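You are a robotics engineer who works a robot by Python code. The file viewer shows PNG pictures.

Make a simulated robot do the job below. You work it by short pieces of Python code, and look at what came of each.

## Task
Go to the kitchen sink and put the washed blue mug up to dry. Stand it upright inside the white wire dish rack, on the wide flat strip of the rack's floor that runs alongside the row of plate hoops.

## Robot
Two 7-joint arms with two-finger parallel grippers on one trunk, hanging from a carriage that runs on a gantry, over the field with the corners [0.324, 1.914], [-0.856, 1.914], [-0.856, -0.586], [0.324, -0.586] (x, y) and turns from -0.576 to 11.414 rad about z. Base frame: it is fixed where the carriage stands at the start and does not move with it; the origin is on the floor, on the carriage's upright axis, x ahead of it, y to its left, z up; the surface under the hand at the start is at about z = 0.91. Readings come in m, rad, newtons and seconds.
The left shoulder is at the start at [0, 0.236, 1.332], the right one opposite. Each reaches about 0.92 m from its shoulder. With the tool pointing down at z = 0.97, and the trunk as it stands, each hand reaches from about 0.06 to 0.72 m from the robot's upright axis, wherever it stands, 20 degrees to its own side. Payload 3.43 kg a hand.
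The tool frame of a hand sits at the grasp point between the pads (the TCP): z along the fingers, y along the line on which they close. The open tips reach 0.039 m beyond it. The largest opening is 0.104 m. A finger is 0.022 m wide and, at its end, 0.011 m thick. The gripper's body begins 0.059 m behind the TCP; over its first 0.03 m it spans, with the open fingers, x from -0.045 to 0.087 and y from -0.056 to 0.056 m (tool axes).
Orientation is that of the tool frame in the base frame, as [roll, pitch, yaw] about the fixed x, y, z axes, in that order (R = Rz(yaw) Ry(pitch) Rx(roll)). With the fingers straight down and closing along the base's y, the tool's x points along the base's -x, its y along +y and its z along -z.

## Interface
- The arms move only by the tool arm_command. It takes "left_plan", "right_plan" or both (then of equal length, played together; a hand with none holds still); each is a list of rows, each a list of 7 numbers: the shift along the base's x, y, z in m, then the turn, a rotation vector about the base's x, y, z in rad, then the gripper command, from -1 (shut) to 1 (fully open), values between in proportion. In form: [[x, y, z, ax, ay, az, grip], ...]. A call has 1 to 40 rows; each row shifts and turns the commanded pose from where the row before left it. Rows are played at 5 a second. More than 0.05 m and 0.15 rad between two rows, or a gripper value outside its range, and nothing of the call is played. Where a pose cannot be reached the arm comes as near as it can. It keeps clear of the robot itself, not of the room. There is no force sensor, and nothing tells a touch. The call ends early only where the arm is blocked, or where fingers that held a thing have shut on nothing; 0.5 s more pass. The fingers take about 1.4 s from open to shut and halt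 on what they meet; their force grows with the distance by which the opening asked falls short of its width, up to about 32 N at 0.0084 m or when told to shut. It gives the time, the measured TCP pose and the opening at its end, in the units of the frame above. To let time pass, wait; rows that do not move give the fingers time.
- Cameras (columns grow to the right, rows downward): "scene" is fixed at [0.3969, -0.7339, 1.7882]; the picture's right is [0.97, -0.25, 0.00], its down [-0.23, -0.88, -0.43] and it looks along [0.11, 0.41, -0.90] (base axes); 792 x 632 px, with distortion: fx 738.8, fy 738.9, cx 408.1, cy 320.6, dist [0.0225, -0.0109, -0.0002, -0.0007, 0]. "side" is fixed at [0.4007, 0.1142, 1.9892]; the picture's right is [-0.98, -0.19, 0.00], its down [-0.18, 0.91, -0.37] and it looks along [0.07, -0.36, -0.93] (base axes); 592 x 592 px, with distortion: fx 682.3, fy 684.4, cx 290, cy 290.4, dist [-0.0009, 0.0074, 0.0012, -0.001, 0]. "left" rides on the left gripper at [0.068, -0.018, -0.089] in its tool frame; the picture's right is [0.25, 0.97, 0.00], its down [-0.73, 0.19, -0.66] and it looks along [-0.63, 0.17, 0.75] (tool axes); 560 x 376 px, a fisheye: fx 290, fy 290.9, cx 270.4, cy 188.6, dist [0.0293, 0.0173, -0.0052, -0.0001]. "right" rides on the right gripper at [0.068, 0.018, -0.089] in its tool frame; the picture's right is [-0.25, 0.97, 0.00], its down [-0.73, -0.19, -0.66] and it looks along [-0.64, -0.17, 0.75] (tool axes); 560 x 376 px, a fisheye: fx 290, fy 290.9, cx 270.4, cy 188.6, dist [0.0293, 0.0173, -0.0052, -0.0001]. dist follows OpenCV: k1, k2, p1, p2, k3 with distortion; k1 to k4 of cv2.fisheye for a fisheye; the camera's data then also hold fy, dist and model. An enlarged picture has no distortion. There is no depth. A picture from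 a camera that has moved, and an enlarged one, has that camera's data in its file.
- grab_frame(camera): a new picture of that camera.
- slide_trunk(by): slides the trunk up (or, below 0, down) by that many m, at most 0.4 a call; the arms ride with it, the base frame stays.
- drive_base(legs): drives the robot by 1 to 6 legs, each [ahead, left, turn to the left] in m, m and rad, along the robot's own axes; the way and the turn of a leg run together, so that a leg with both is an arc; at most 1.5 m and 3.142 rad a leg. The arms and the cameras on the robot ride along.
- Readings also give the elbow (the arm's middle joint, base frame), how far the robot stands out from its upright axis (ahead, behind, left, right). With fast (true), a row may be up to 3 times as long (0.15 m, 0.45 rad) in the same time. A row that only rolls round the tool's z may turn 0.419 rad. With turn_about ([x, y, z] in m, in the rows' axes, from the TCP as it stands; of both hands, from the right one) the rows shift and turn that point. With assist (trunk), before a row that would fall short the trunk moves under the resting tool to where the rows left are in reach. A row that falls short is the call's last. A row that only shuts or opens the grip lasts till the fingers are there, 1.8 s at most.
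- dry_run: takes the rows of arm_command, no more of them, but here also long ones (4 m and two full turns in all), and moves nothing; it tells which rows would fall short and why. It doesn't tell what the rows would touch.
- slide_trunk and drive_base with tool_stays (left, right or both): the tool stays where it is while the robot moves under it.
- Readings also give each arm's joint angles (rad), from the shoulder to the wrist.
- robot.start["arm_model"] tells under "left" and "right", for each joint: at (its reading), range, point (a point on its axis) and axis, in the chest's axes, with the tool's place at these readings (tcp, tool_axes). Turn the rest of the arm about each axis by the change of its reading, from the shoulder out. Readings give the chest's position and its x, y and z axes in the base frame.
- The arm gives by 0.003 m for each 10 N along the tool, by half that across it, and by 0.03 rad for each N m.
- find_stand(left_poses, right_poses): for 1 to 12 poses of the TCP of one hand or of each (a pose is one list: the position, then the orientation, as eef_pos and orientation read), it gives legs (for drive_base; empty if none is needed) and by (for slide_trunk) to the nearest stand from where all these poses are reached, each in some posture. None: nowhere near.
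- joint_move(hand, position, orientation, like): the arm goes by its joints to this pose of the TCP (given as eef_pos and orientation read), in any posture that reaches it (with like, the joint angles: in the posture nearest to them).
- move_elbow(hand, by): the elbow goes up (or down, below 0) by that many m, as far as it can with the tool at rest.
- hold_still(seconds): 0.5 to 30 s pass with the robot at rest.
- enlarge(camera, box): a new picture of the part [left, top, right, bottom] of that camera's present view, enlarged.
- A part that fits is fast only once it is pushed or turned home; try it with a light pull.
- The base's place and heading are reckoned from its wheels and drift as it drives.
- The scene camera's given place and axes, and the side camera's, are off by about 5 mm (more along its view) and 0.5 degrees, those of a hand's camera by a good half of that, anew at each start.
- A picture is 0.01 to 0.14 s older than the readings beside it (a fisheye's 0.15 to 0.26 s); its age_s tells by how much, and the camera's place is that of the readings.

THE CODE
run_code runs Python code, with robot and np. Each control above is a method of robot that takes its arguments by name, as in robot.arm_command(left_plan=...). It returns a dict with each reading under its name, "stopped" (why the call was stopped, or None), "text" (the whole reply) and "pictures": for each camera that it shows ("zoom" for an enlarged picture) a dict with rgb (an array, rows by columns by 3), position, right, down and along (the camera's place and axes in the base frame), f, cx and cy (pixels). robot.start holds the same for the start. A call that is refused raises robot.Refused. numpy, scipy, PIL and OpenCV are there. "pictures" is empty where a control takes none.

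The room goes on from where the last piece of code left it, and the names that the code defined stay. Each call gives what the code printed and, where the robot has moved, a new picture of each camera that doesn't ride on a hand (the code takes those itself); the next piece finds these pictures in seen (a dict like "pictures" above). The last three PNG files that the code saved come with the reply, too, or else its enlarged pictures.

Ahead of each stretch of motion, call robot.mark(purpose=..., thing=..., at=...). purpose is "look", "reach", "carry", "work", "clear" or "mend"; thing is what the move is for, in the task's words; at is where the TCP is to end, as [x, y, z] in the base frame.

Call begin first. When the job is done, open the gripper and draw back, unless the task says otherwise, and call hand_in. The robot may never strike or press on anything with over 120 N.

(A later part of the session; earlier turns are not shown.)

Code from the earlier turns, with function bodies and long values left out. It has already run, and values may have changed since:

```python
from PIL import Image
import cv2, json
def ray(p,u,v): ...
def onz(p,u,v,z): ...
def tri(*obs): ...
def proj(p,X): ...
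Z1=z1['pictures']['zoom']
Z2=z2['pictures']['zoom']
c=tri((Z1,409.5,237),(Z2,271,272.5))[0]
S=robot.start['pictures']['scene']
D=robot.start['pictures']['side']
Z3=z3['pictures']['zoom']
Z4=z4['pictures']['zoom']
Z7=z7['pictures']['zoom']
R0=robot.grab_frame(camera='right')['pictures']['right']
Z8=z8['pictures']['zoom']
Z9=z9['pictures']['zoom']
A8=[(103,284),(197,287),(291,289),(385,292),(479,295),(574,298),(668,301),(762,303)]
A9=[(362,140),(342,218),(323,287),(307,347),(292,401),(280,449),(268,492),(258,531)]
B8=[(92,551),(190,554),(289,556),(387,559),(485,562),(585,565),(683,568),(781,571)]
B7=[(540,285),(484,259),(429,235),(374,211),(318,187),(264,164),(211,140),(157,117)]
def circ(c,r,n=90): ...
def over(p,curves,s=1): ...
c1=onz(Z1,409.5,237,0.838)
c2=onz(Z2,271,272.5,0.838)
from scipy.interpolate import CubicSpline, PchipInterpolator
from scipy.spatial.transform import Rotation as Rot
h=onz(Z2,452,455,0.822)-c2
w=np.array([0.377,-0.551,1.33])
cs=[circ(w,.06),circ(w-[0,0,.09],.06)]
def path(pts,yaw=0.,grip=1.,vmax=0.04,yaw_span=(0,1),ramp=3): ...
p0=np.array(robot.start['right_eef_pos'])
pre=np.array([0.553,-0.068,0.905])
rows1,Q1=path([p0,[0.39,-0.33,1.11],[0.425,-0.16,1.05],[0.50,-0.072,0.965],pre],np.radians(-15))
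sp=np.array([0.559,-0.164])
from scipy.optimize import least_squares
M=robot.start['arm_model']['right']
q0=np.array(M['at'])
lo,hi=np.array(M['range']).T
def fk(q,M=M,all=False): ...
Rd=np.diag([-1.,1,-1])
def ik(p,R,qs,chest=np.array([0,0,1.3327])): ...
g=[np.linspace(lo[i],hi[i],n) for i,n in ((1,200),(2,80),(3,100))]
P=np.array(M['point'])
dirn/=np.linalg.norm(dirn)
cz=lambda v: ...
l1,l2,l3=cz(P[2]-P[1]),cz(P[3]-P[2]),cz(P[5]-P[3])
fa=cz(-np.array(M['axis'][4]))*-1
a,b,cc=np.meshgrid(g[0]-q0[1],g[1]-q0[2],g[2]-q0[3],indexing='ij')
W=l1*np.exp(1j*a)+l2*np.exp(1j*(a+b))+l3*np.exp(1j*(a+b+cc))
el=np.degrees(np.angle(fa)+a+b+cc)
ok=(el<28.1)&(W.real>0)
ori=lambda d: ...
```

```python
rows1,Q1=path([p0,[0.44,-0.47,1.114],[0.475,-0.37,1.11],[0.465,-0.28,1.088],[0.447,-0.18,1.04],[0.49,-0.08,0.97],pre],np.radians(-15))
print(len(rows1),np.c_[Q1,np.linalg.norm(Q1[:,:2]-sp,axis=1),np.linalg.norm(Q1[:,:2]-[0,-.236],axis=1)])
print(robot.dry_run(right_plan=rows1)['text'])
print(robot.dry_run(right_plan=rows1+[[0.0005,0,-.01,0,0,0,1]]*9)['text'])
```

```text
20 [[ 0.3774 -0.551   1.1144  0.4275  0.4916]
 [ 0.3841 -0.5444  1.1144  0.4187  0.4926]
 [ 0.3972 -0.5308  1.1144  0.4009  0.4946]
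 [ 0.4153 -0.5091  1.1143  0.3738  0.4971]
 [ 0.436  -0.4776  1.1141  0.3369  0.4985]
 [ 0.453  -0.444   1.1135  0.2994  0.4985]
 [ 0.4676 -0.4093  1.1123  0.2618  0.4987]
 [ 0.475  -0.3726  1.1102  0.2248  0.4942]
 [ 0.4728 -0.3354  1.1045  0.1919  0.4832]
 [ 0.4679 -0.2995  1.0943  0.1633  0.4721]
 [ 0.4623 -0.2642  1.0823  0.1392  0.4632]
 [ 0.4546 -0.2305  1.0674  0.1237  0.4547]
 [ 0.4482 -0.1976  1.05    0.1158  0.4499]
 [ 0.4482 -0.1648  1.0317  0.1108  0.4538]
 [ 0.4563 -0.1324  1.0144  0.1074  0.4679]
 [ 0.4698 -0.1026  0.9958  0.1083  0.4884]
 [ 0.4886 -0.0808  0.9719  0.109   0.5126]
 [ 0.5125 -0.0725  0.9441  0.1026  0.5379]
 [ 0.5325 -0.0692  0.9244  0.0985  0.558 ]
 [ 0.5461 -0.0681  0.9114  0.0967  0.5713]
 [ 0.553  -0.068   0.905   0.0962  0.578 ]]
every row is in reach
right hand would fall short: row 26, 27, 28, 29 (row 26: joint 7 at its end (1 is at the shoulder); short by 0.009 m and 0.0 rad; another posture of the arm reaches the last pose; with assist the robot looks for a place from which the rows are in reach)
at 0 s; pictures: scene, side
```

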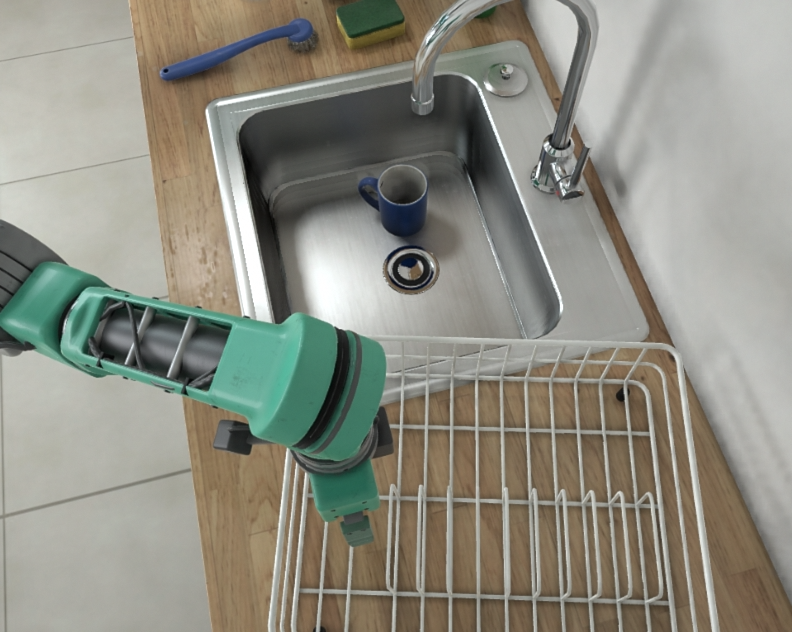

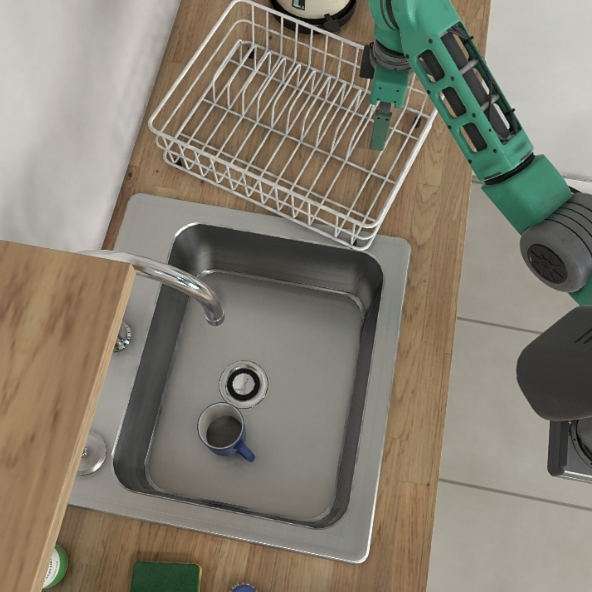

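```python
u=np.array([np.cos(np.radians(-16.25)),np.sin(np.radians(-16.25))]);nrm=np.array([-u[1],u[0]])
tgt=np.array([0.516,-0.5827])+0.079*nrm;print(tgt)
gp=np.array([0.556,-0.07,0.82])
for yw in (-8,-4,0,4,8):
    r1,Q1=path([p0,[0.44,-0.47,1.114],[0.475,-0.37,1.11],[0.465,-0.28,1.088],[0.447,-0.18,1.04],[0.49,-0.08,0.97],pre],np.radians(yw),vmax=.06,ramp=0)
    r2,Q2=path([gp,gp+[-.005,0,.04],[0.495,-0.085,0.96],[0.452,-0.18,1.04],[0.482,-0.27,1.105],[0.512,-0.35,1.14],[0.53,-0.45,1.143],[*tgt,1.12],[*tgt,1.01]],np.radians(20-yw),grip=-1,vmax=.06,ramp=0)
    print(yw,len(r1),len(r2),robot.dry_run(right_plan=r1+[[.001,-.0007,-.085/3,0,0,0,1]]*3+r2)['text'])
    q=q0.copy()
    for P_ in list(Q1)+[gp]: q,e=ik(P_,Rot.from_euler('z',yw,degrees=True).as_matrix()@Rd,q)
    print(q,e)
```

```text
[ 0.5381 -0.5069]
-8 11 13 every row is in reach
[-0.29    0.4218  0.3633  0.7181  2.5715  1.8166  3.0011] 3.952970151034314e-06
-4 11 13 every row is in reach
[-0.29    0.4218  0.3634  0.718   2.5715  1.8166  2.9313] 3.952537659641241e-06
0 11 13 every row is in reach
[-0.29    0.4218  0.3634  0.718   2.5715  1.8166  2.8615] 3.952541811006617e-06
4 11 13 every row is in reach
[-0.29    0.4218  0.3634  0.718   2.5715  1.8166  2.7916] 3.952571590624896e-06
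8 11 13 every row is in reach
[-0.29    0.4219  0.3633  0.718   2.5715  1.8166  2.7218] 3.951589632028928e-06
at 0 s; pictures: scene, side
```

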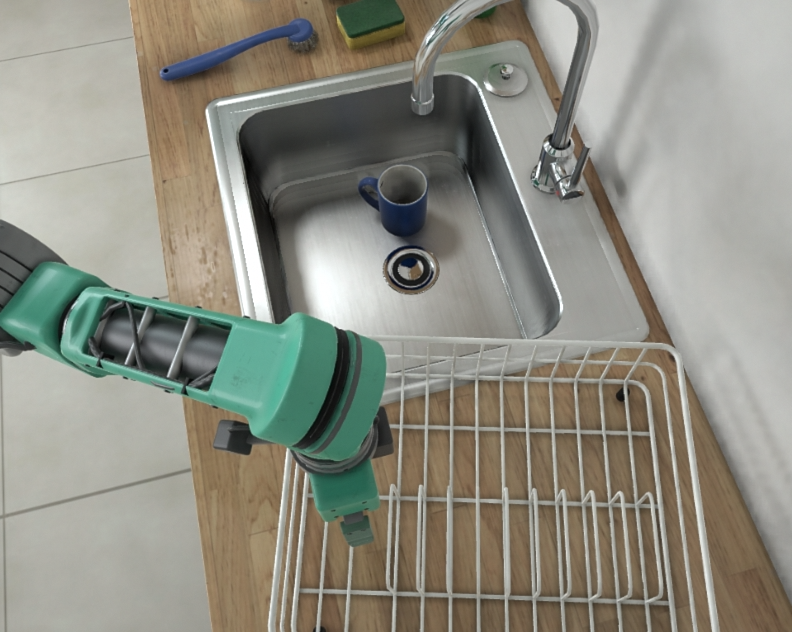

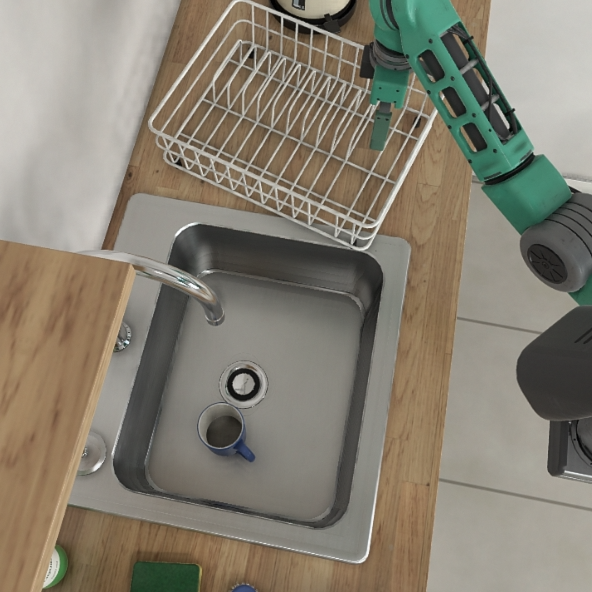

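```python
pre=np.array([0.551,-0.068,0.905])
rows1,Q1=path([p0,[0.44,-0.47,1.114],[0.473,-0.37,1.11],[0.462,-0.28,1.087],[0.445,-0.18,1.04],[0.49,-0.08,0.975],[0.538,-0.068,0.932],pre],0.)
d=robot.dry_run(right_plan=rows1)['text'];print(d)
if d.startswith('every'):
    robot.mark(purpose='reach',thing='blue mug',at=gp.tolist())
    r=robot.arm_command(right_plan=rows1);print(r['text'])
    R1=robot.grab_frame(camera='right')['pictures']['right']
    Image.fromarray(over(R1,[circ(c,.0395)],2)).save('a.png')
```

```text
every row is in reach
t: 4.5
left_eef_pos: [0.6179, 0.4082, 1.1151]
left_orientation: [-3.141, 0.001, 3.141]
left_gripper_width: 0.104
left_joint angles: [0.272, 0.899, 0.218, 0.925, 1.916, 2.786, 1.644]
left_elbow: [0.2785, 0.3134, 1.1918]
right_eef_pos: [0.5503, -0.0686, 0.9061]
right_orientation: [-3.141, 0.0, 3.141]
right_gripper_width: 0.1042
right_joint angles: [-0.297, 0.276, 0.681, 0.735, 2.431, 2.091, 2.726]
right_elbow: [0.1884, -0.1762, 1.1125]
right joints allow a turn about the tool's z of: [0.349, -5.76]
trunk travel left (down, up): [-0.425, 0.215]
robot x, y, heading: [-0.0021, -0.0021, -0.001]
stands out: [0.668, 0.094, 0.474, 0.324]
chest position: [-0.0004, 0.0002, 1.3297]
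chest axes: [[1.0, 0.0, 0.0], [0.0, 1.0, 0.0], [0.0, 0.0, 1.0]]
at 5 s; pictures: scene, side, a.png
```

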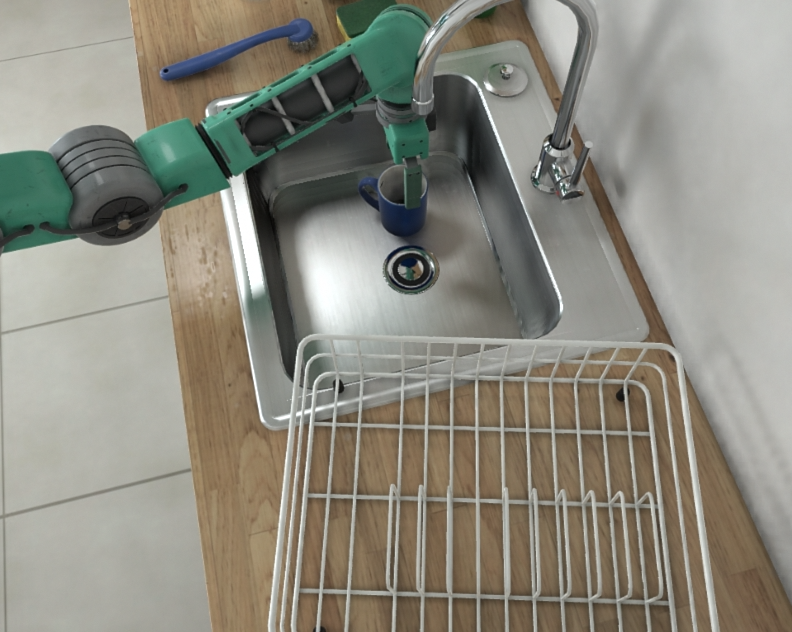

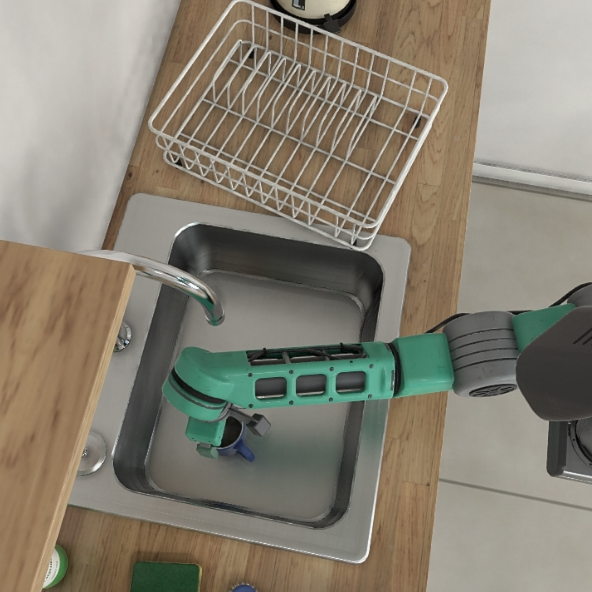

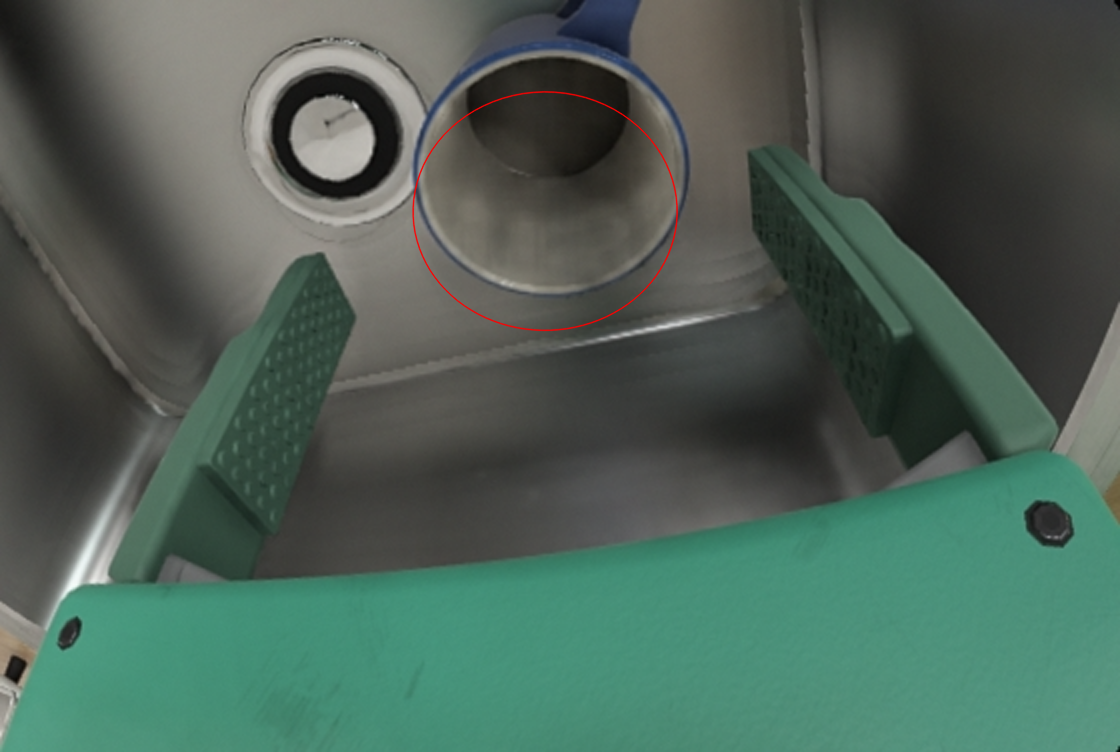

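```python
def tipcurves(r,w=None):
    p=np.array(r['right_eef_pos']);R=Rot.from_euler('xyz',r['right_orientation']).as_matrix();w=(w or r['right_gripper_width'])/2
    out=[]
    for s in (1,-1):
        out.append(p+np.array([[.011,s*w,.039],[-.011,s*w,.039],[-.011,s*(w+.011),.039],[.011,s*(w+.011),.039],[.011,s*w,.039],[.011,s*w,-.02],[-.011,s*w,-.02],[-.011,s*w,.039]])@R.T)
    return out
def fitcirc(p,px,r,x0):
    def f(c): return [np.linalg.norm(onz(p,*q,c[2])-c)-r for q in px]
    s=least_squares(f,x0);return s.x,s.fun
px=np.array([(414,170),(689,165),(550,296),(550,42),(455,262),(650,257),(452,84),(652,82)])/2-.25
cm,e=fitcirc(R1,px,.0395,c);print(cm,e)
Image.fromarray(over(R1,tipcurves(r)+[circ(cm,.0395)],2)).save('a.png')
ZA=robot.enlarge(camera='scene',box=[340,120,480,240])['pictures']['zoom']
ZB=robot.enlarge(camera='side',box=[175,380,275,480])['pictures']['zoom']
Image.fromarray(over(ZA,tipcurves(r))).save('b.png')
Image.fromarray(np.hstack([over(ZB,tipcurves(r)),over(Z4,tipcurves(robot.start),3)[600:1192,1200:1700],over(Z3,tipcurves(robot.start),3)[1000:1592,250:750]])).save('c.png')
```

```text
[ 0.5446 -0.0648  0.8384] [ 0.      0.0001 -0.0002  0.0001  0.0004 -0.0002 -0.0003  0.0001]
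at 5 s; pictures: a.png, b.png, c.png
```

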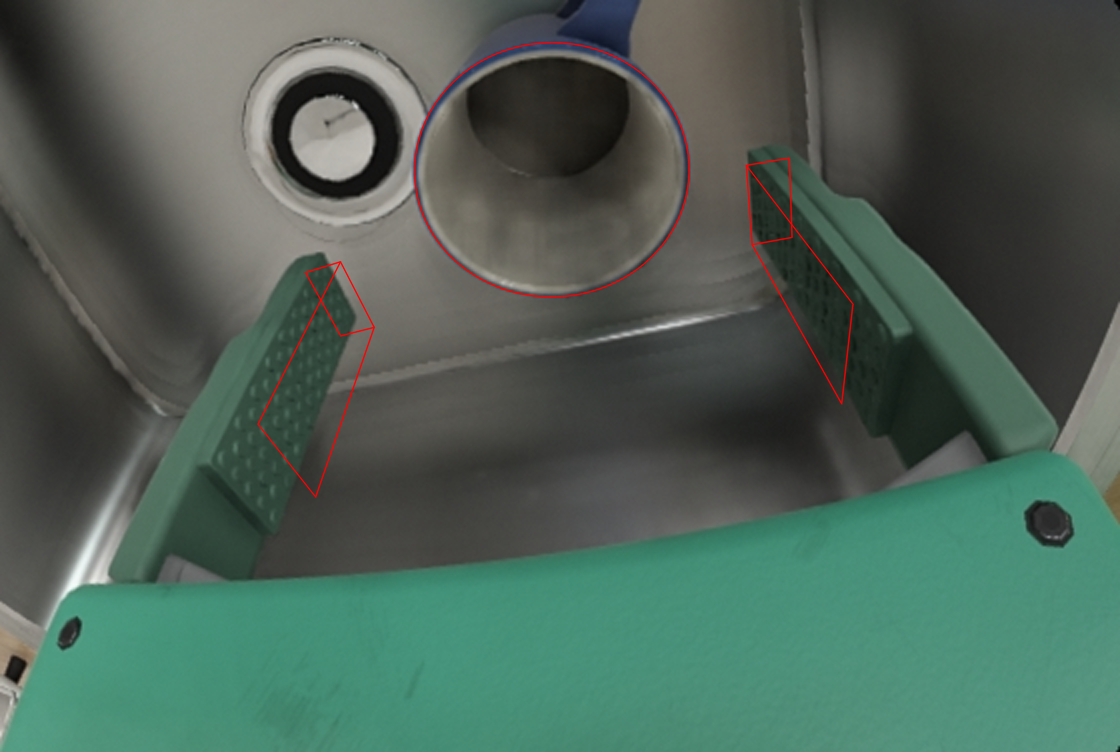

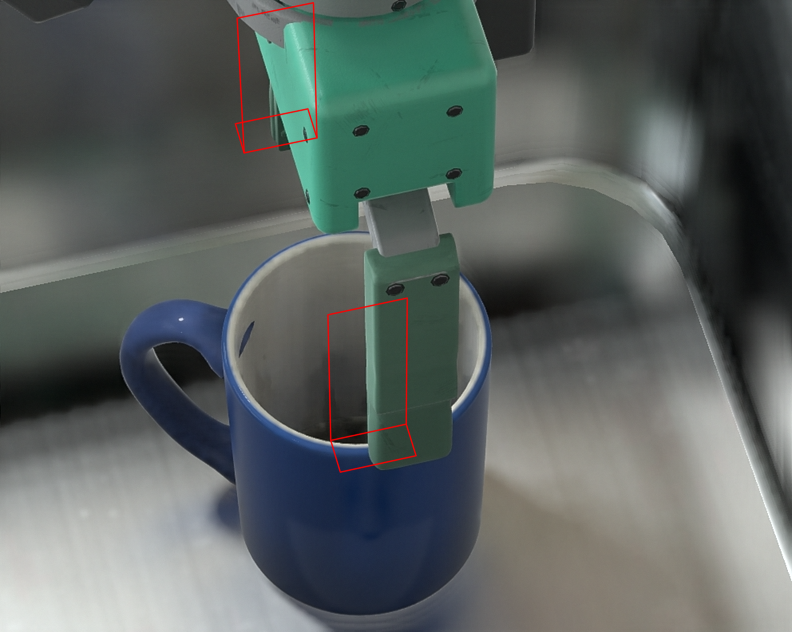

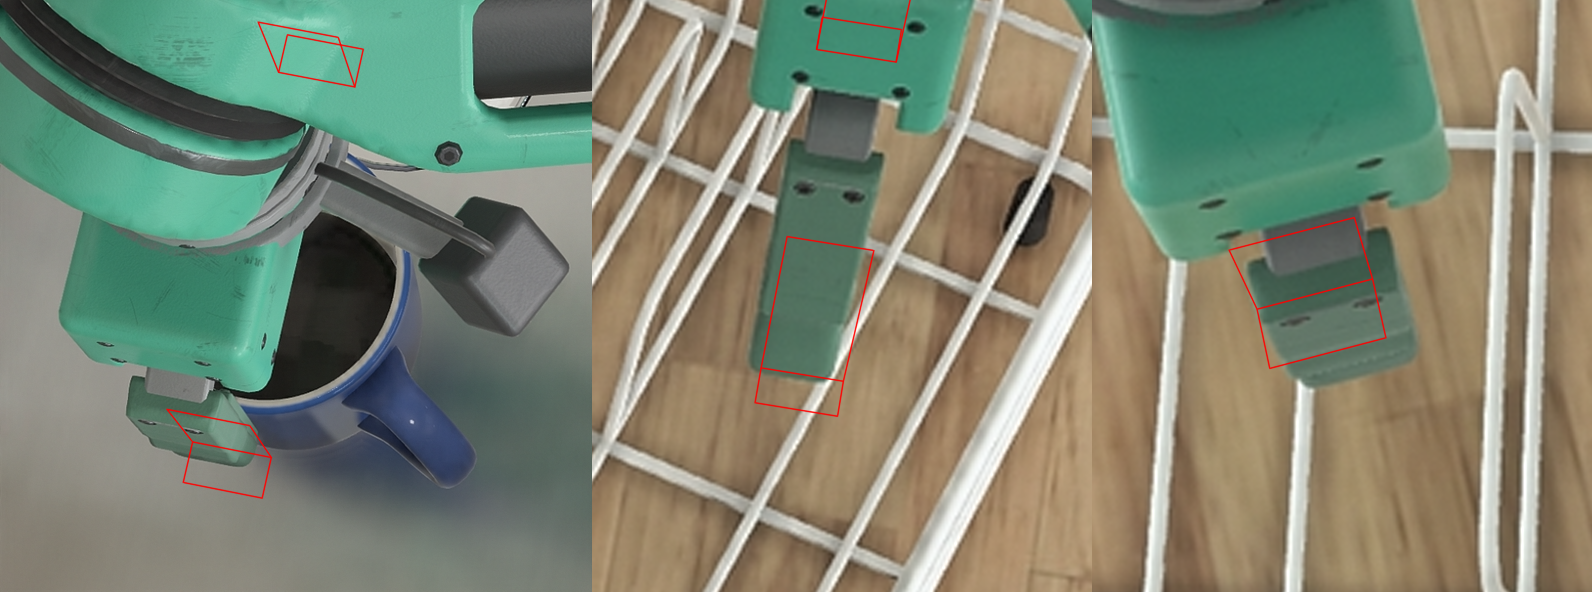

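```python
gp=np.array([0.5485,-0.064,0.823])
cur=np.array(r['right_eef_pos'])
rows,Q=path([cur,[gp[0],gp[1],0.875],gp],vmax=.025,ramp=2)
rows+=[[0,0,0,0,0,0,-1]]
print(len(rows))
robot.mark(purpose='reach',thing='blue mug',at=gp.tolist())
r=robot.arm_command(right_plan=rows);print(r['text']);rg=r
R2=robot.grab_frame(camera='right')['pictures']['right']
Image.fromarray(over(R2,[],2)).save('a.png')
ZC=robot.enlarge(camera='scene',box=[340,120,480,240])['pictures']['zoom']
Image.fromarray(ZC['rgb']).save('b.png')
```

```text
7
t: 8.0
left_eef_pos: [0.6179, 0.4082, 1.1151]
left_orientation: [-3.141, 0.001, 3.141]
left_gripper_width: 0.104
left_joint angles: [0.272, 0.899, 0.218, 0.925, 1.916, 2.786, 1.644]
left_elbow: [0.2785, 0.3134, 1.1918]
right_eef_pos: [0.5481, -0.064, 0.823]
right_orientation: [-3.141, 0.0, 3.141]
right_gripper_width: 0.0
right_joint angles: [-0.304, 0.358, 0.476, 0.675, 2.567, 1.824, 2.871]
right_elbow: [0.1897, -0.1743, 1.0983]
right joints allow a turn about the tool's z of: [0.175, -5.934]
trunk travel left (down, up): [-0.425, 0.215]
robot x, y, heading: [-0.0021, -0.0021, -0.001]
stands out: [0.668, 0.094, 0.475, 0.325]
chest position: [-0.0004, 0.0002, 1.3297]
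chest axes: [[1.0, 0.0, 0.0], [0.0, 1.0, 0.0], [0.0, 0.0, 1.0]]
at 8 s; pictures: scene, side, a.png, b.png
```

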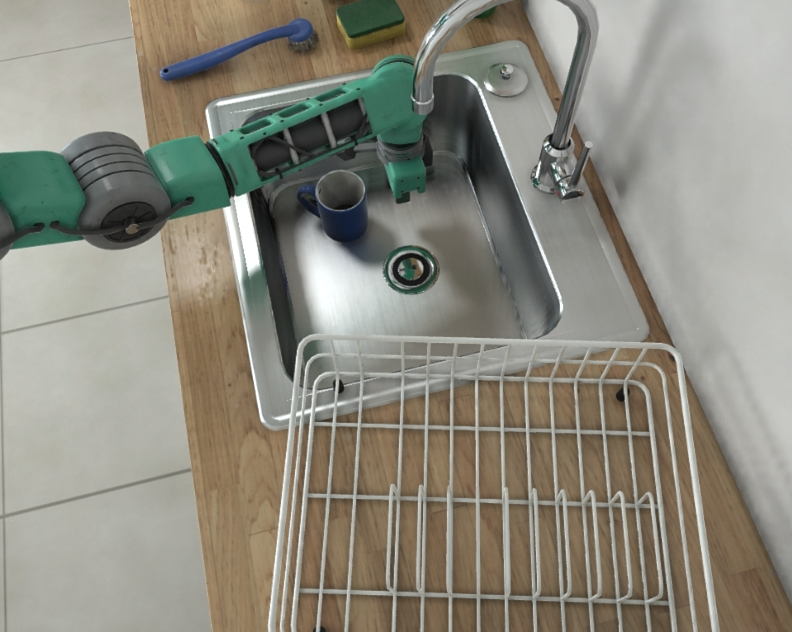

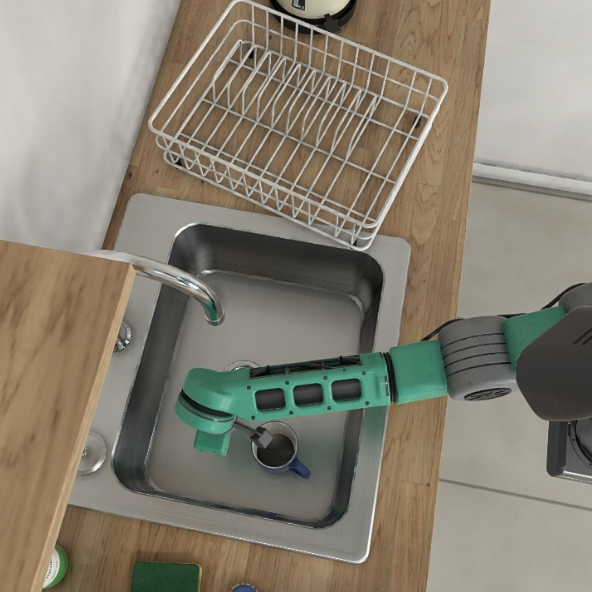

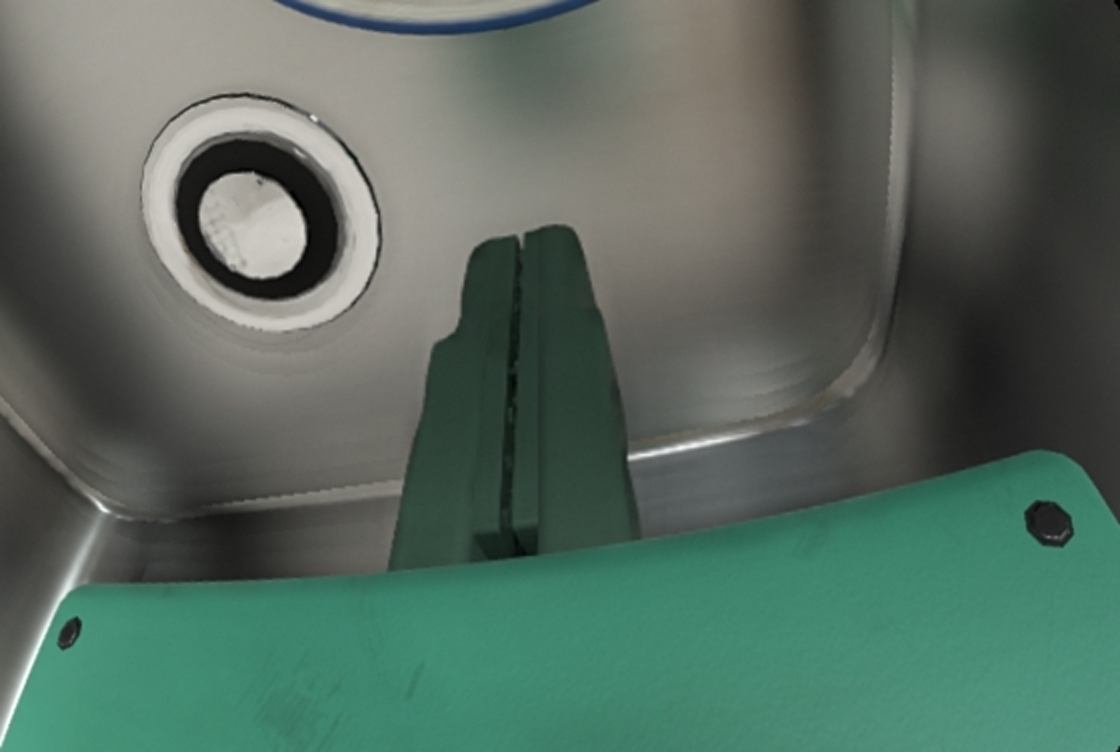

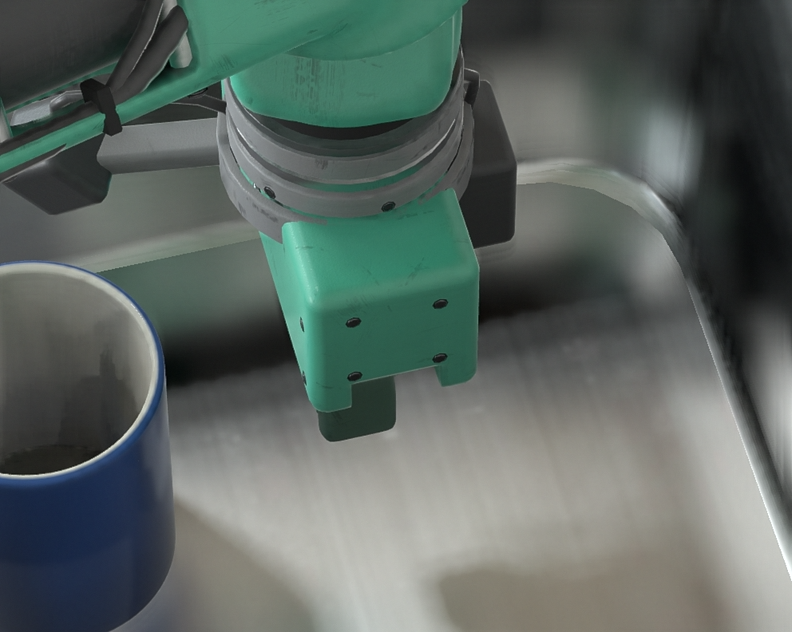

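```python
ZD=robot.enlarge(camera='scene',box=[275,145,395,265])['pictures']['zoom']
ZE=robot.enlarge(camera='side',box=[228,400,328,500])['pictures']['zoom']
px=np.array([(276,1),(350,26),(435,36),(520,25),(596,1)])/2-.25
s=least_squares(lambda c:[np.linalg.norm(onz(R2,*q,0.8384)[:2]-c)-.0395 for q in px],[0.45,-0.06]);print(s.x,s.fun)
cn=np.r_[s.x,0.838]
Image.fromarray(over(ZD,[])).save('a.png');Image.fromarray(over(ZE,[])).save('b.png')
print('drain from hand',tri((R1,333/2-.25,135/2-.25),(R2,254/2-.25,220/2-.25)),onz(R1,333/2-.25,133/2-.25,.745),onz(R2,257/2-.25,214/2-.25,.745))
```

```text
[ 0.449  -0.0481] [-0.0001 -0.      0.0002 -0.     -0.0001]
drain from hand (array([ 0.5339, -0.1684,  0.7282]), [0.00023918432145258586, 0.0002391843214525179]) [ 0.5297 -0.1608  0.745 ] [ 0.5276 -0.1548  0.745 ]
at 8 s; pictures: a.png, b.png
```

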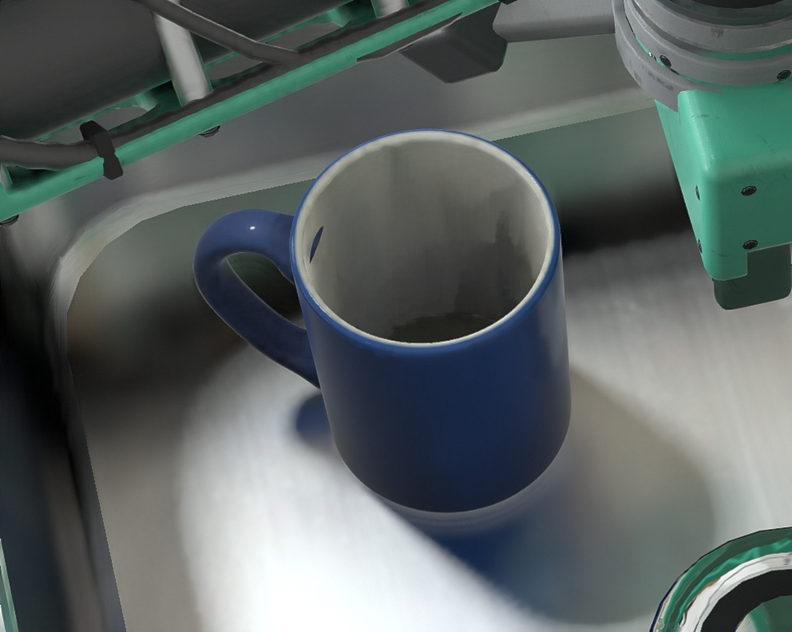

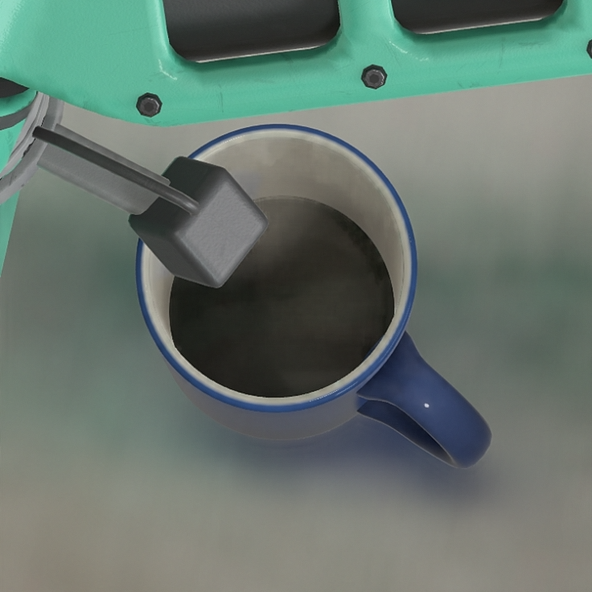

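```python
def corr(p,name,X):
    k={'scene':0,'side':1,'right':2}[name];v=X[6*k:6*k+6]
    B=np.stack([p['right'],p['down'],p['along']],1)
    B2=B@Rot.from_rotvec(v[3:]).as_matrix();q=dict(p)
    q['position']=p['position']+B@v[:3];q['right'],q['down'],q['along']=B2.T
    return q
h2=lambda u,v:(u/2-.25,v/2-.25)
pts=[]
for i in range(8): pts.append([(Z8,'scene',A8[i]),(Z9,'right',A9[i])])
for i in range(8): pts.append([(Z8,'scene',B8[i]),(Z7,'side',B7[i])]+([(Z9,'right',(120,132))] if i==0 else []))
rim1={'scene':(Z1,[(276,237),(544,237),(410,126),(410,348)]),'side':(Z2,[(131,275),(411,270),(275,132),(268,414)]),'right':(R1,[h2(*q) for q in [(414,170),(689,165),(550,296),(550,42),(455,262),(650,257),(452,84),(652,82)]])}
rim2={'scene':(ZD,[(290,242),(562,238),(428,129),(425,353)]),'side':(ZE,[(136,268),(418,268),(277,124),(277,412)]),'right':(R2,[h2(*q) for q in [(276,1),(350,26),(435,36),(520,25),(596,1)]])}
P1=np.array([0.5503,-0.0686,0.9061])
known=[(ZA,'scene',(416,464),P1+[0,-.061,-.039]),(Z3,'scene',((1362-1092+250)/3,(374+1000)/3),p0+[0,-.061,-.039]),(Z4,'side',((790-592+1200)/3,(376+600)/3),p0+[0,.061,-.039]),
       (R1,'right',h2(750,191),P1+[0,.0535,-.039]),(R1,'right',h2(340,286),P1+[0,-.0535,-.039]),(R2,'right',h2(521,233),np.array(rg['right_eef_pos'])+[-.011,0,-.039]),(ZC,'scene',(361,436),np.array(rg['right_eef_pos'])+[0,-.009,-.039])]
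def dist(p,px,P):
    o,d=ray(p,*px);return np.cross(P-o,d)
def res(x):
    X=x[:18];out=[]
    for k,(sp_,sa) in enumerate([(.005,.009),(.005,.009),(.003,.005)]):
        out+=list(X[6*k:6*k+3]/[sp_,sp_,sp_*1.5])+list(X[6*k+3:6*k+6]/sa)
    c1=np.r_[x[18:20],x[22]];c2=np.r_[x[20:22],x[22]];rad=x[23];zr=x[24]
    for cc_,rim in((c1,rim1),(c2,rim2)):
        for n,(p,ps) in rim.items():
            pc=corr(p,n,X);out+=[(np.linalg.norm(onz(pc,*q,cc_[2])-cc_)-rad)/.0007 for q in ps]
    for i,ob in enumerate(pts):
        P=np.r_[x[25+2*i:27+2*i],zr]
        for p,n,q in ob: out+=list(dist(corr(p,n,X),q,P)/.001)
    for p,n,q,P in known: out+=list(dist(corr(p,n,X),q,P)/.0015)
    return np.array(out)
x0=np.r_[np.zeros(18),.549,-.064,.452,-.048,.838,.0395,.935,np.concatenate([onz(ob[0][0],*ob[0][2],.935)[:2] for ob in pts])]
sol=least_squares(res,x0,x_scale=.005);X=sol.x[:18]
print(X.reshape(3,6));print(sol.x[18:25],np.sqrt(np.mean(sol.fun**2)),abs(sol.fun).max());print(sol.x[25:].reshape(-1,2));print(sol.fun[-21:].reshape(-1,3))
cn=np.r_[sol.x[20:22],sol.x[22]]
h=onz(corr(ZE,'side',X),467,440,0.82)-cn;print('handle',np.degrees(np.arctan2(h[1],h[0])))
Image.fromarray(over(corr(ZD,'scene',X),[circ(cn,sol.x[23]),circ(cn-[0,0,.091],.0375)])).save('a.png')
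Image.fromarray(over(corr(ZE,'side',X),[circ(cn,sol.x[23]),circ(cn-[0,0,.091],.0375)])).save('b.png')
```

```text
[[-0.0007 -0.0068  0.0092 -0.0063 -0.0102  0.0016]
 [ 0.0001  0.0005  0.002  -0.0066  0.003  -0.004 ]
 [ 0.0006 -0.      0.0069  0.0037  0.005  -0.0018]]
[ 0.5492 -0.0645  0.4532 -0.0502  0.8313  0.0397  0.9284] 0.6143172651426311 3.96606639491955
[[ 0.447  -0.4691]
 [ 0.4759 -0.4774]
 [ 0.5049 -0.4859]
 [ 0.5337 -0.4943]
 [ 0.5625 -0.503 ]
 [ 0.5915 -0.5113]
 [ 0.6202 -0.5198]
 [ 0.6489 -0.528 ]
 [ 0.423  -0.5505]
 [ 0.4519 -0.5594]
 [ 0.481  -0.5676]
 [ 0.5099 -0.576 ]
 [ 0.5392 -0.5843]
 [ 0.5683 -0.5926]
 [ 0.597  -0.6011]
 [ 0.626  -0.6093]]
[[-2.1539  0.6963  0.0956]
 [-0.8343  0.5006  0.1045]
 [ 0.5382  0.3086 -0.2181]
 [-1.333   1.4892 -0.2232]
 [ 0.6776  1.2717 -0.3776]
 [-0.9439 -3.6307  0.1327]
 [ 3.9661 -0.5001  0.267 ]]
handle 150.23785058378877
at 8 s; pictures: a.png, b.png
```

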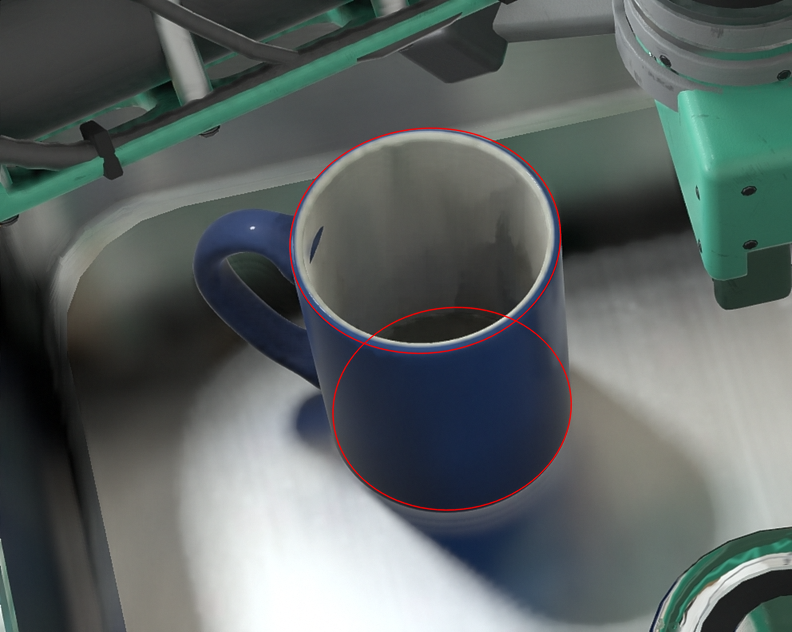

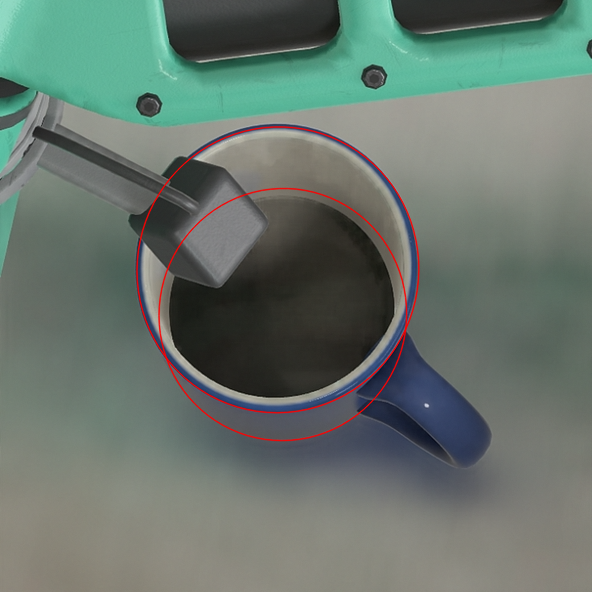

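```python
ang=np.radians(-30);wd=np.array([np.cos(ang),np.sin(ang),0])
g2=cn+0.0372*wd;g2[2]=0.815
cur=np.array(r['right_eef_pos'])
go=-1+2*0.036/0.104
rows,Q=path([cur,[0.546,-0.064,0.862],[0.530,-0.066,0.896],[0.503,-0.068,0.902],[g2[0],g2[1],0.888]],np.radians(60),grip=go,vmax=.013,ramp=1)
print(g2,len(rows),np.abs(np.array(rows)).max(0))
d=robot.dry_run(right_plan=rows+[[0,0,-.075,0,0,0,go]])['text'];print(d)
if d.startswith('every'):
    robot.mark(purpose='mend',thing='blue mug',at=g2.tolist())
    r=robot.arm_command(right_plan=rows);print(r['text'])
    R3=robot.grab_frame(camera='right')['pictures']['right']
    Image.fromarray(over(corr(R3,'right',X),[circ(cn,.0397)]+tipcurves(r),2)).save('a.png')
    ZF=robot.enlarge(camera='scene',box=[275,125,415,265])['pictures']['zoom']
    Image.fromarray(over(corr(ZF,'scene',X),[circ(cn,.0397)]+tipcurves(r))).save('b.png')
```

```text
[ 0.4854 -0.0688  0.815 ] 11 [0.0127 0.0011 0.0129 0.     0.     0.1566 0.3077]
every row is in reach
Traceback (most recent call last):
  File "code15", line 11, in <module>
    r=robot.arm_command(right_plan=rows);print(r['text'])
Refused: row 6 steps farther than a row can; nothing moved
at 8 s; pictures: scene, side
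```

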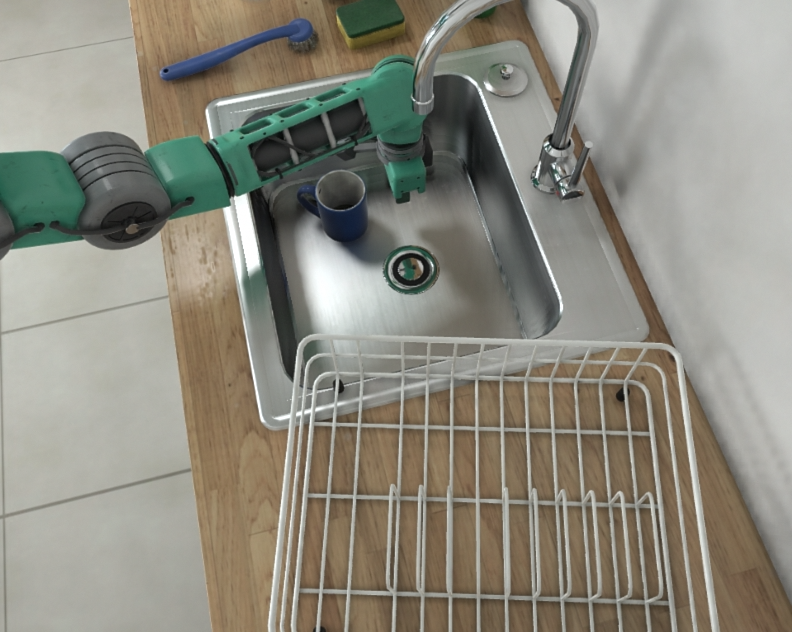

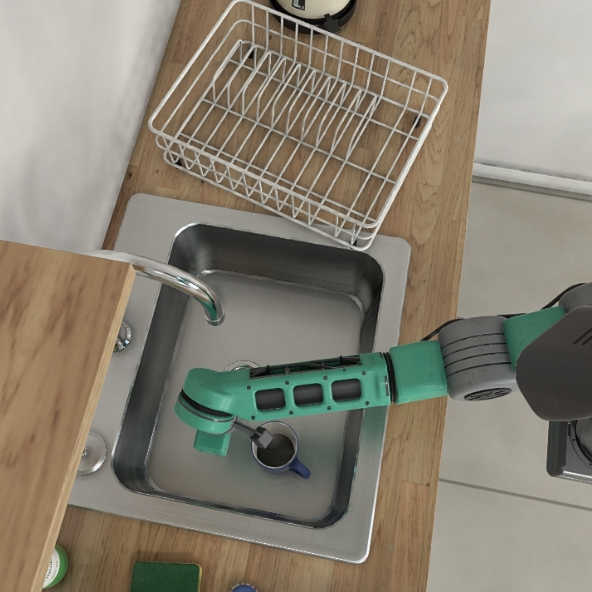

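```python
wv=np.array([.5]+[1]*(len(rows)-2)+[.5]);wv=wv/wv.sum()*np.radians(60)
for a_,w_ in zip(rows,wv): a_[5]=float(w_)
robot.mark(purpose='mend',thing='blue mug',at=g2.tolist())
r=robot.arm_command(right_plan=rows);print(r['text'])
R3=robot.grab_frame(camera='right')['pictures']['right']
Image.fromarray(over(corr(R3,'right',X),[circ(cn,.0397)]+tipcurves(r),2)).save('a.png')
ZF=robot.enlarge(camera='scene',box=[275,125,415,265])['pictures']['zoom']
Image.fromarray(over(corr(ZF,'scene',X),[circ(cn,.0397)]+tipcurves(r))).save('b.png')
```

```text
t: 10.6
left_eef_pos: [0.6178, 0.4082, 1.115]
left_orientation: [-3.141, 0.0, 3.141]
left_gripper_width: 0.104
left_joint angles: [0.272, 0.897, 0.201, 0.937, 1.936, 2.765, 1.663]
left_elbow: [0.275, 0.3139, 1.1938]
right_eef_pos: [0.486, -0.0683, 0.8871]
right_orientation: [-3.135, -0.006, -2.095]
right_gripper_width: 0.036
right_joint angles: [-0.333, -0.044, 0.85, 0.895, 2.417, 2.103, 1.709]
right_elbow: [0.126, -0.1919, 1.0884]
right joints allow a turn about the tool's z of: [1.396, -4.887]
trunk travel left (down, up): [-0.425, 0.215]
robot x, y, heading: [-0.0021, -0.0021, -0.001]
stands out: [0.669, 0.095, 0.474, 0.326]
chest position: [0.0007, -0.0007, 1.3356]
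chest axes: [[1.0, 0.0, -0.0002], [0.0, 1.0, -0.0001], [0.0002, 0.0001, 1.0]]
at 11 s; pictures: scene, side, a.png, b.png
```

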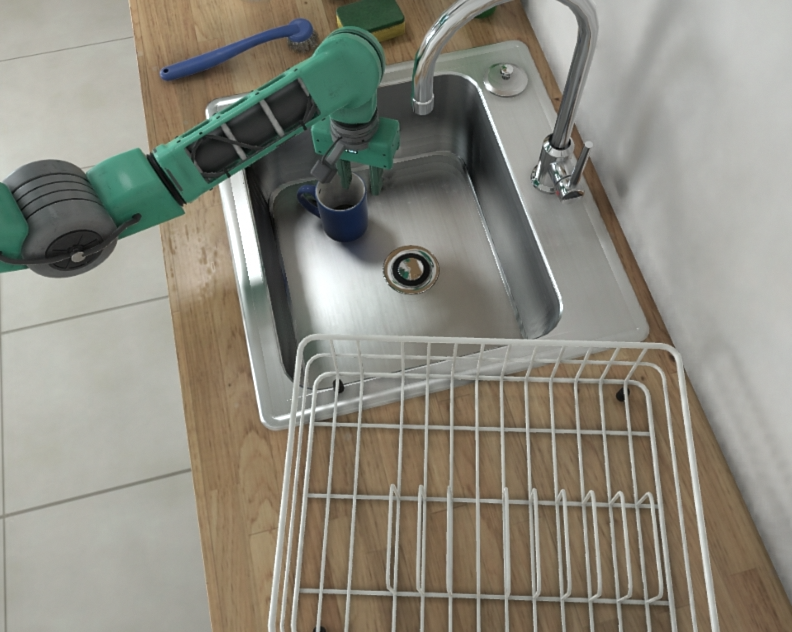

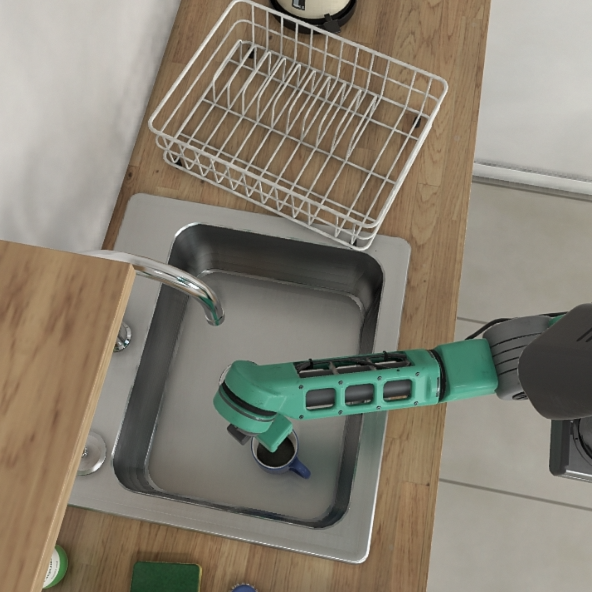

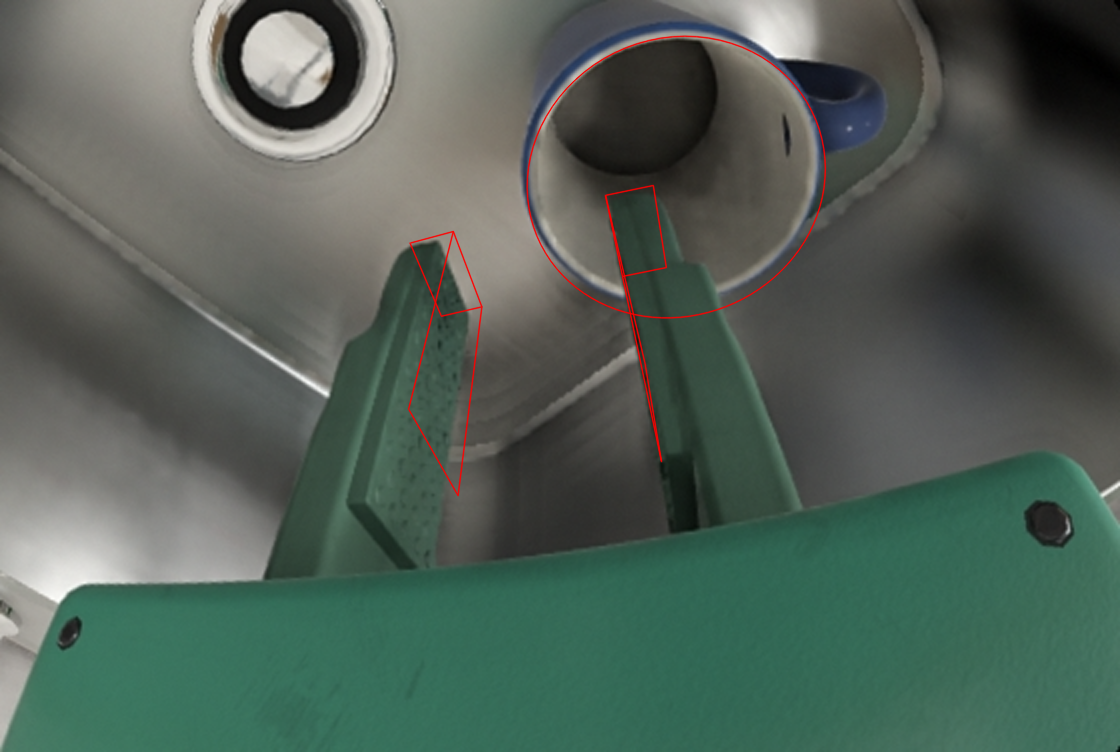

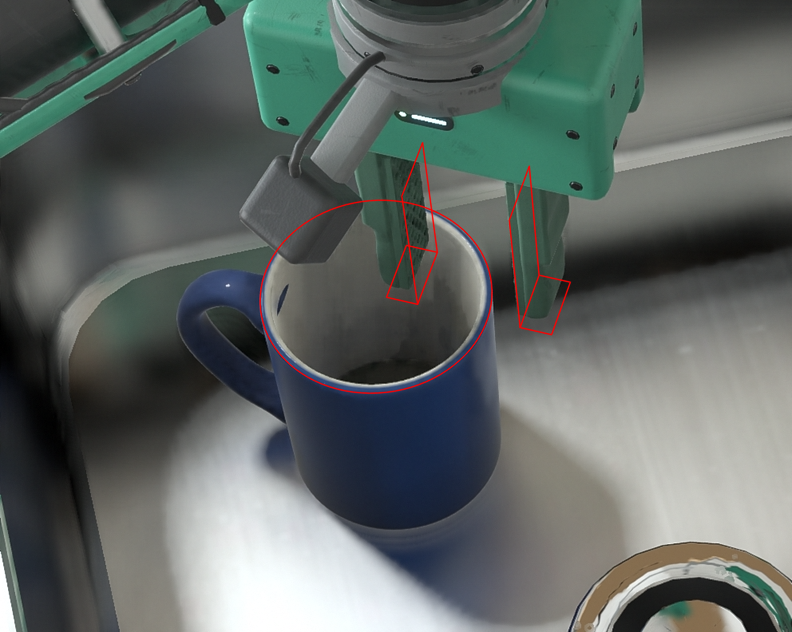

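```python
def pose(r): return np.array(r['right_eef_pos']),Rot.from_euler('xyz',r['right_orientation']).as_matrix()
r3=r
T0=(p0,Rd);T1=(P1,Rd);T2=pose(rg);T3=pose(r3)
known2=[(ZA,'scene',(416,464),T1,(0,-.060)),(Z3,'scene',((1362-1092+250)/3,(374+1000)/3),T0,(0,-.060)),(Z4,'side',((790-592+1200)/3,(376+600)/3),T0,(0,.060)),
 (R1,'right',h2(750,191),T1,(0,.0521)),(R1,'right',h2(340,286),T1,(0,-.0521)),(R2,'right',h2(521,233),T2,(.011,0)),(ZC,'scene',(361,436),T2,(0,-.008)),
 (R3,'right',h2(440,240),T3,(.011,-.018)),(R3,'right',h2(468,314),T3,(-.011,-.018)),(R3,'right',h2(608,196),T3,(.011,.018)),(ZF,'scene',(414,290),T3,(.011,.018)),(ZF,'scene',(523,316),T3,(.011,-.018))]
rim3={'right':(R3,[h2(*q) for q in [(521,175),(680,22),(822,160),(560,262),(600,292),(760,277),(800,232),(570,62),(780,60)]])}
def res2(x):
    X=x[:18];out=[]
    for k,(sp_,sa) in enumerate([(.005,.009),(.005,.009),(.003,.005)]):
        out+=list(X[6*k:6*k+3]/[sp_,sp_,sp_*1.5])+list(X[6*k+3:6*k+6]/sa)
    c1=np.r_[x[18:20],x[22]];c2=np.r_[x[20:22],x[22]];rad=x[23];zr=x[24]
    for cc_,rim in((c1,rim1),(c2,rim2),(c2,rim3)):
        for n,(p,ps) in rim.items():
            pc=corr(p,n,X);out+=[(np.linalg.norm(onz(pc,*q,cc_[2])-cc_)-rad)/.0007 for q in ps]
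    for i,ob in enumerate(pts):
        P=np.r_[x[25+2*i:27+2*i],zr]
        for p,n,q in ob: out+=list(dist(corr(p,n,X),q,P)/.001)
    for p,n,q,T,xy in known2: out+=list(dist(corr(p,n,X),q,T[0]+T[1]@[*xy,x[-1]])/.001)
    return np.array(out)
sol2=least_squares(res2,np.r_[sol.x,.035],x_scale=.005);X=sol2.x[:18]
print(X.reshape(3,6));print(sol2.x[18:25],sol2.x[-1],np.sqrt(np.mean(sol2.fun**2)));print(sol2.x[25:-1].reshape(-1,2));print(sol2.fun[-36:].reshape(-1,3))
cn=np.r_[sol2.x[20:22],sol2.x[22]]
print(fitcirc(corr(R3,'right',X),rim3['right'][1],sol2.x[23],cn))
```

```text
[[-0.0059 -0.0119  0.0076 -0.0104 -0.0043 -0.0044]
 [ 0.0014 -0.0026 -0.0027 -0.0073  0.0016 -0.0058]
 [ 0.0004  0.0009  0.006  -0.0037  0.0073  0.0001]]
[ 0.5502 -0.0648  0.453  -0.0517  0.8323  0.0399  0.9339] 0.034090679912716616 0.9576910865176689
[[ 0.4476 -0.4697]
 [ 0.4764 -0.4779]
 [ 0.5054 -0.4862]
 [ 0.5341 -0.4945]
 [ 0.5629 -0.503 ]
 [ 0.5919 -0.5112]
 [ 0.6206 -0.5197]
 [ 0.6494 -0.5277]
 [ 0.4239 -0.5506]
 [ 0.4529 -0.5596]
 [ 0.4819 -0.5677]
 [ 0.5108 -0.5759]
 [ 0.5401 -0.5841]
 [ 0.5692 -0.5923]
 [ 0.5979 -0.6007]
 [ 0.627  -0.6088]]
[[-5.9782  1.3913 -0.119 ]
 [-1.6798  0.4152  0.1047]
 [ 0.9856 -0.1439  0.0712]
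 [-1.5962  2.6817 -0.0216]
 [ 1.2398  2.3632 -0.701 ]
 [-1.0187 -4.935   0.2942]
 [ 2.58   -0.6926 -0.0525]
 [-0.5475 -2.5291 -0.8725]
 [-1.0292 -2.4133 -1.5595]
 [ 0.1763  0.3768  0.1861]
 [ 1.8055 -0.0323  0.1134]
 [ 0.7781 -1.5582 -0.9702]]
(array([ 0.4524, -0.0522,  0.8321]), array([ 0.0002, -0.0002, -0.0002, -0.0006, -0.0002,  0.0007, -0.0001,
        0.0006, -0.0003]))
at 11 s; pictures: none, as the robot has not moved
```

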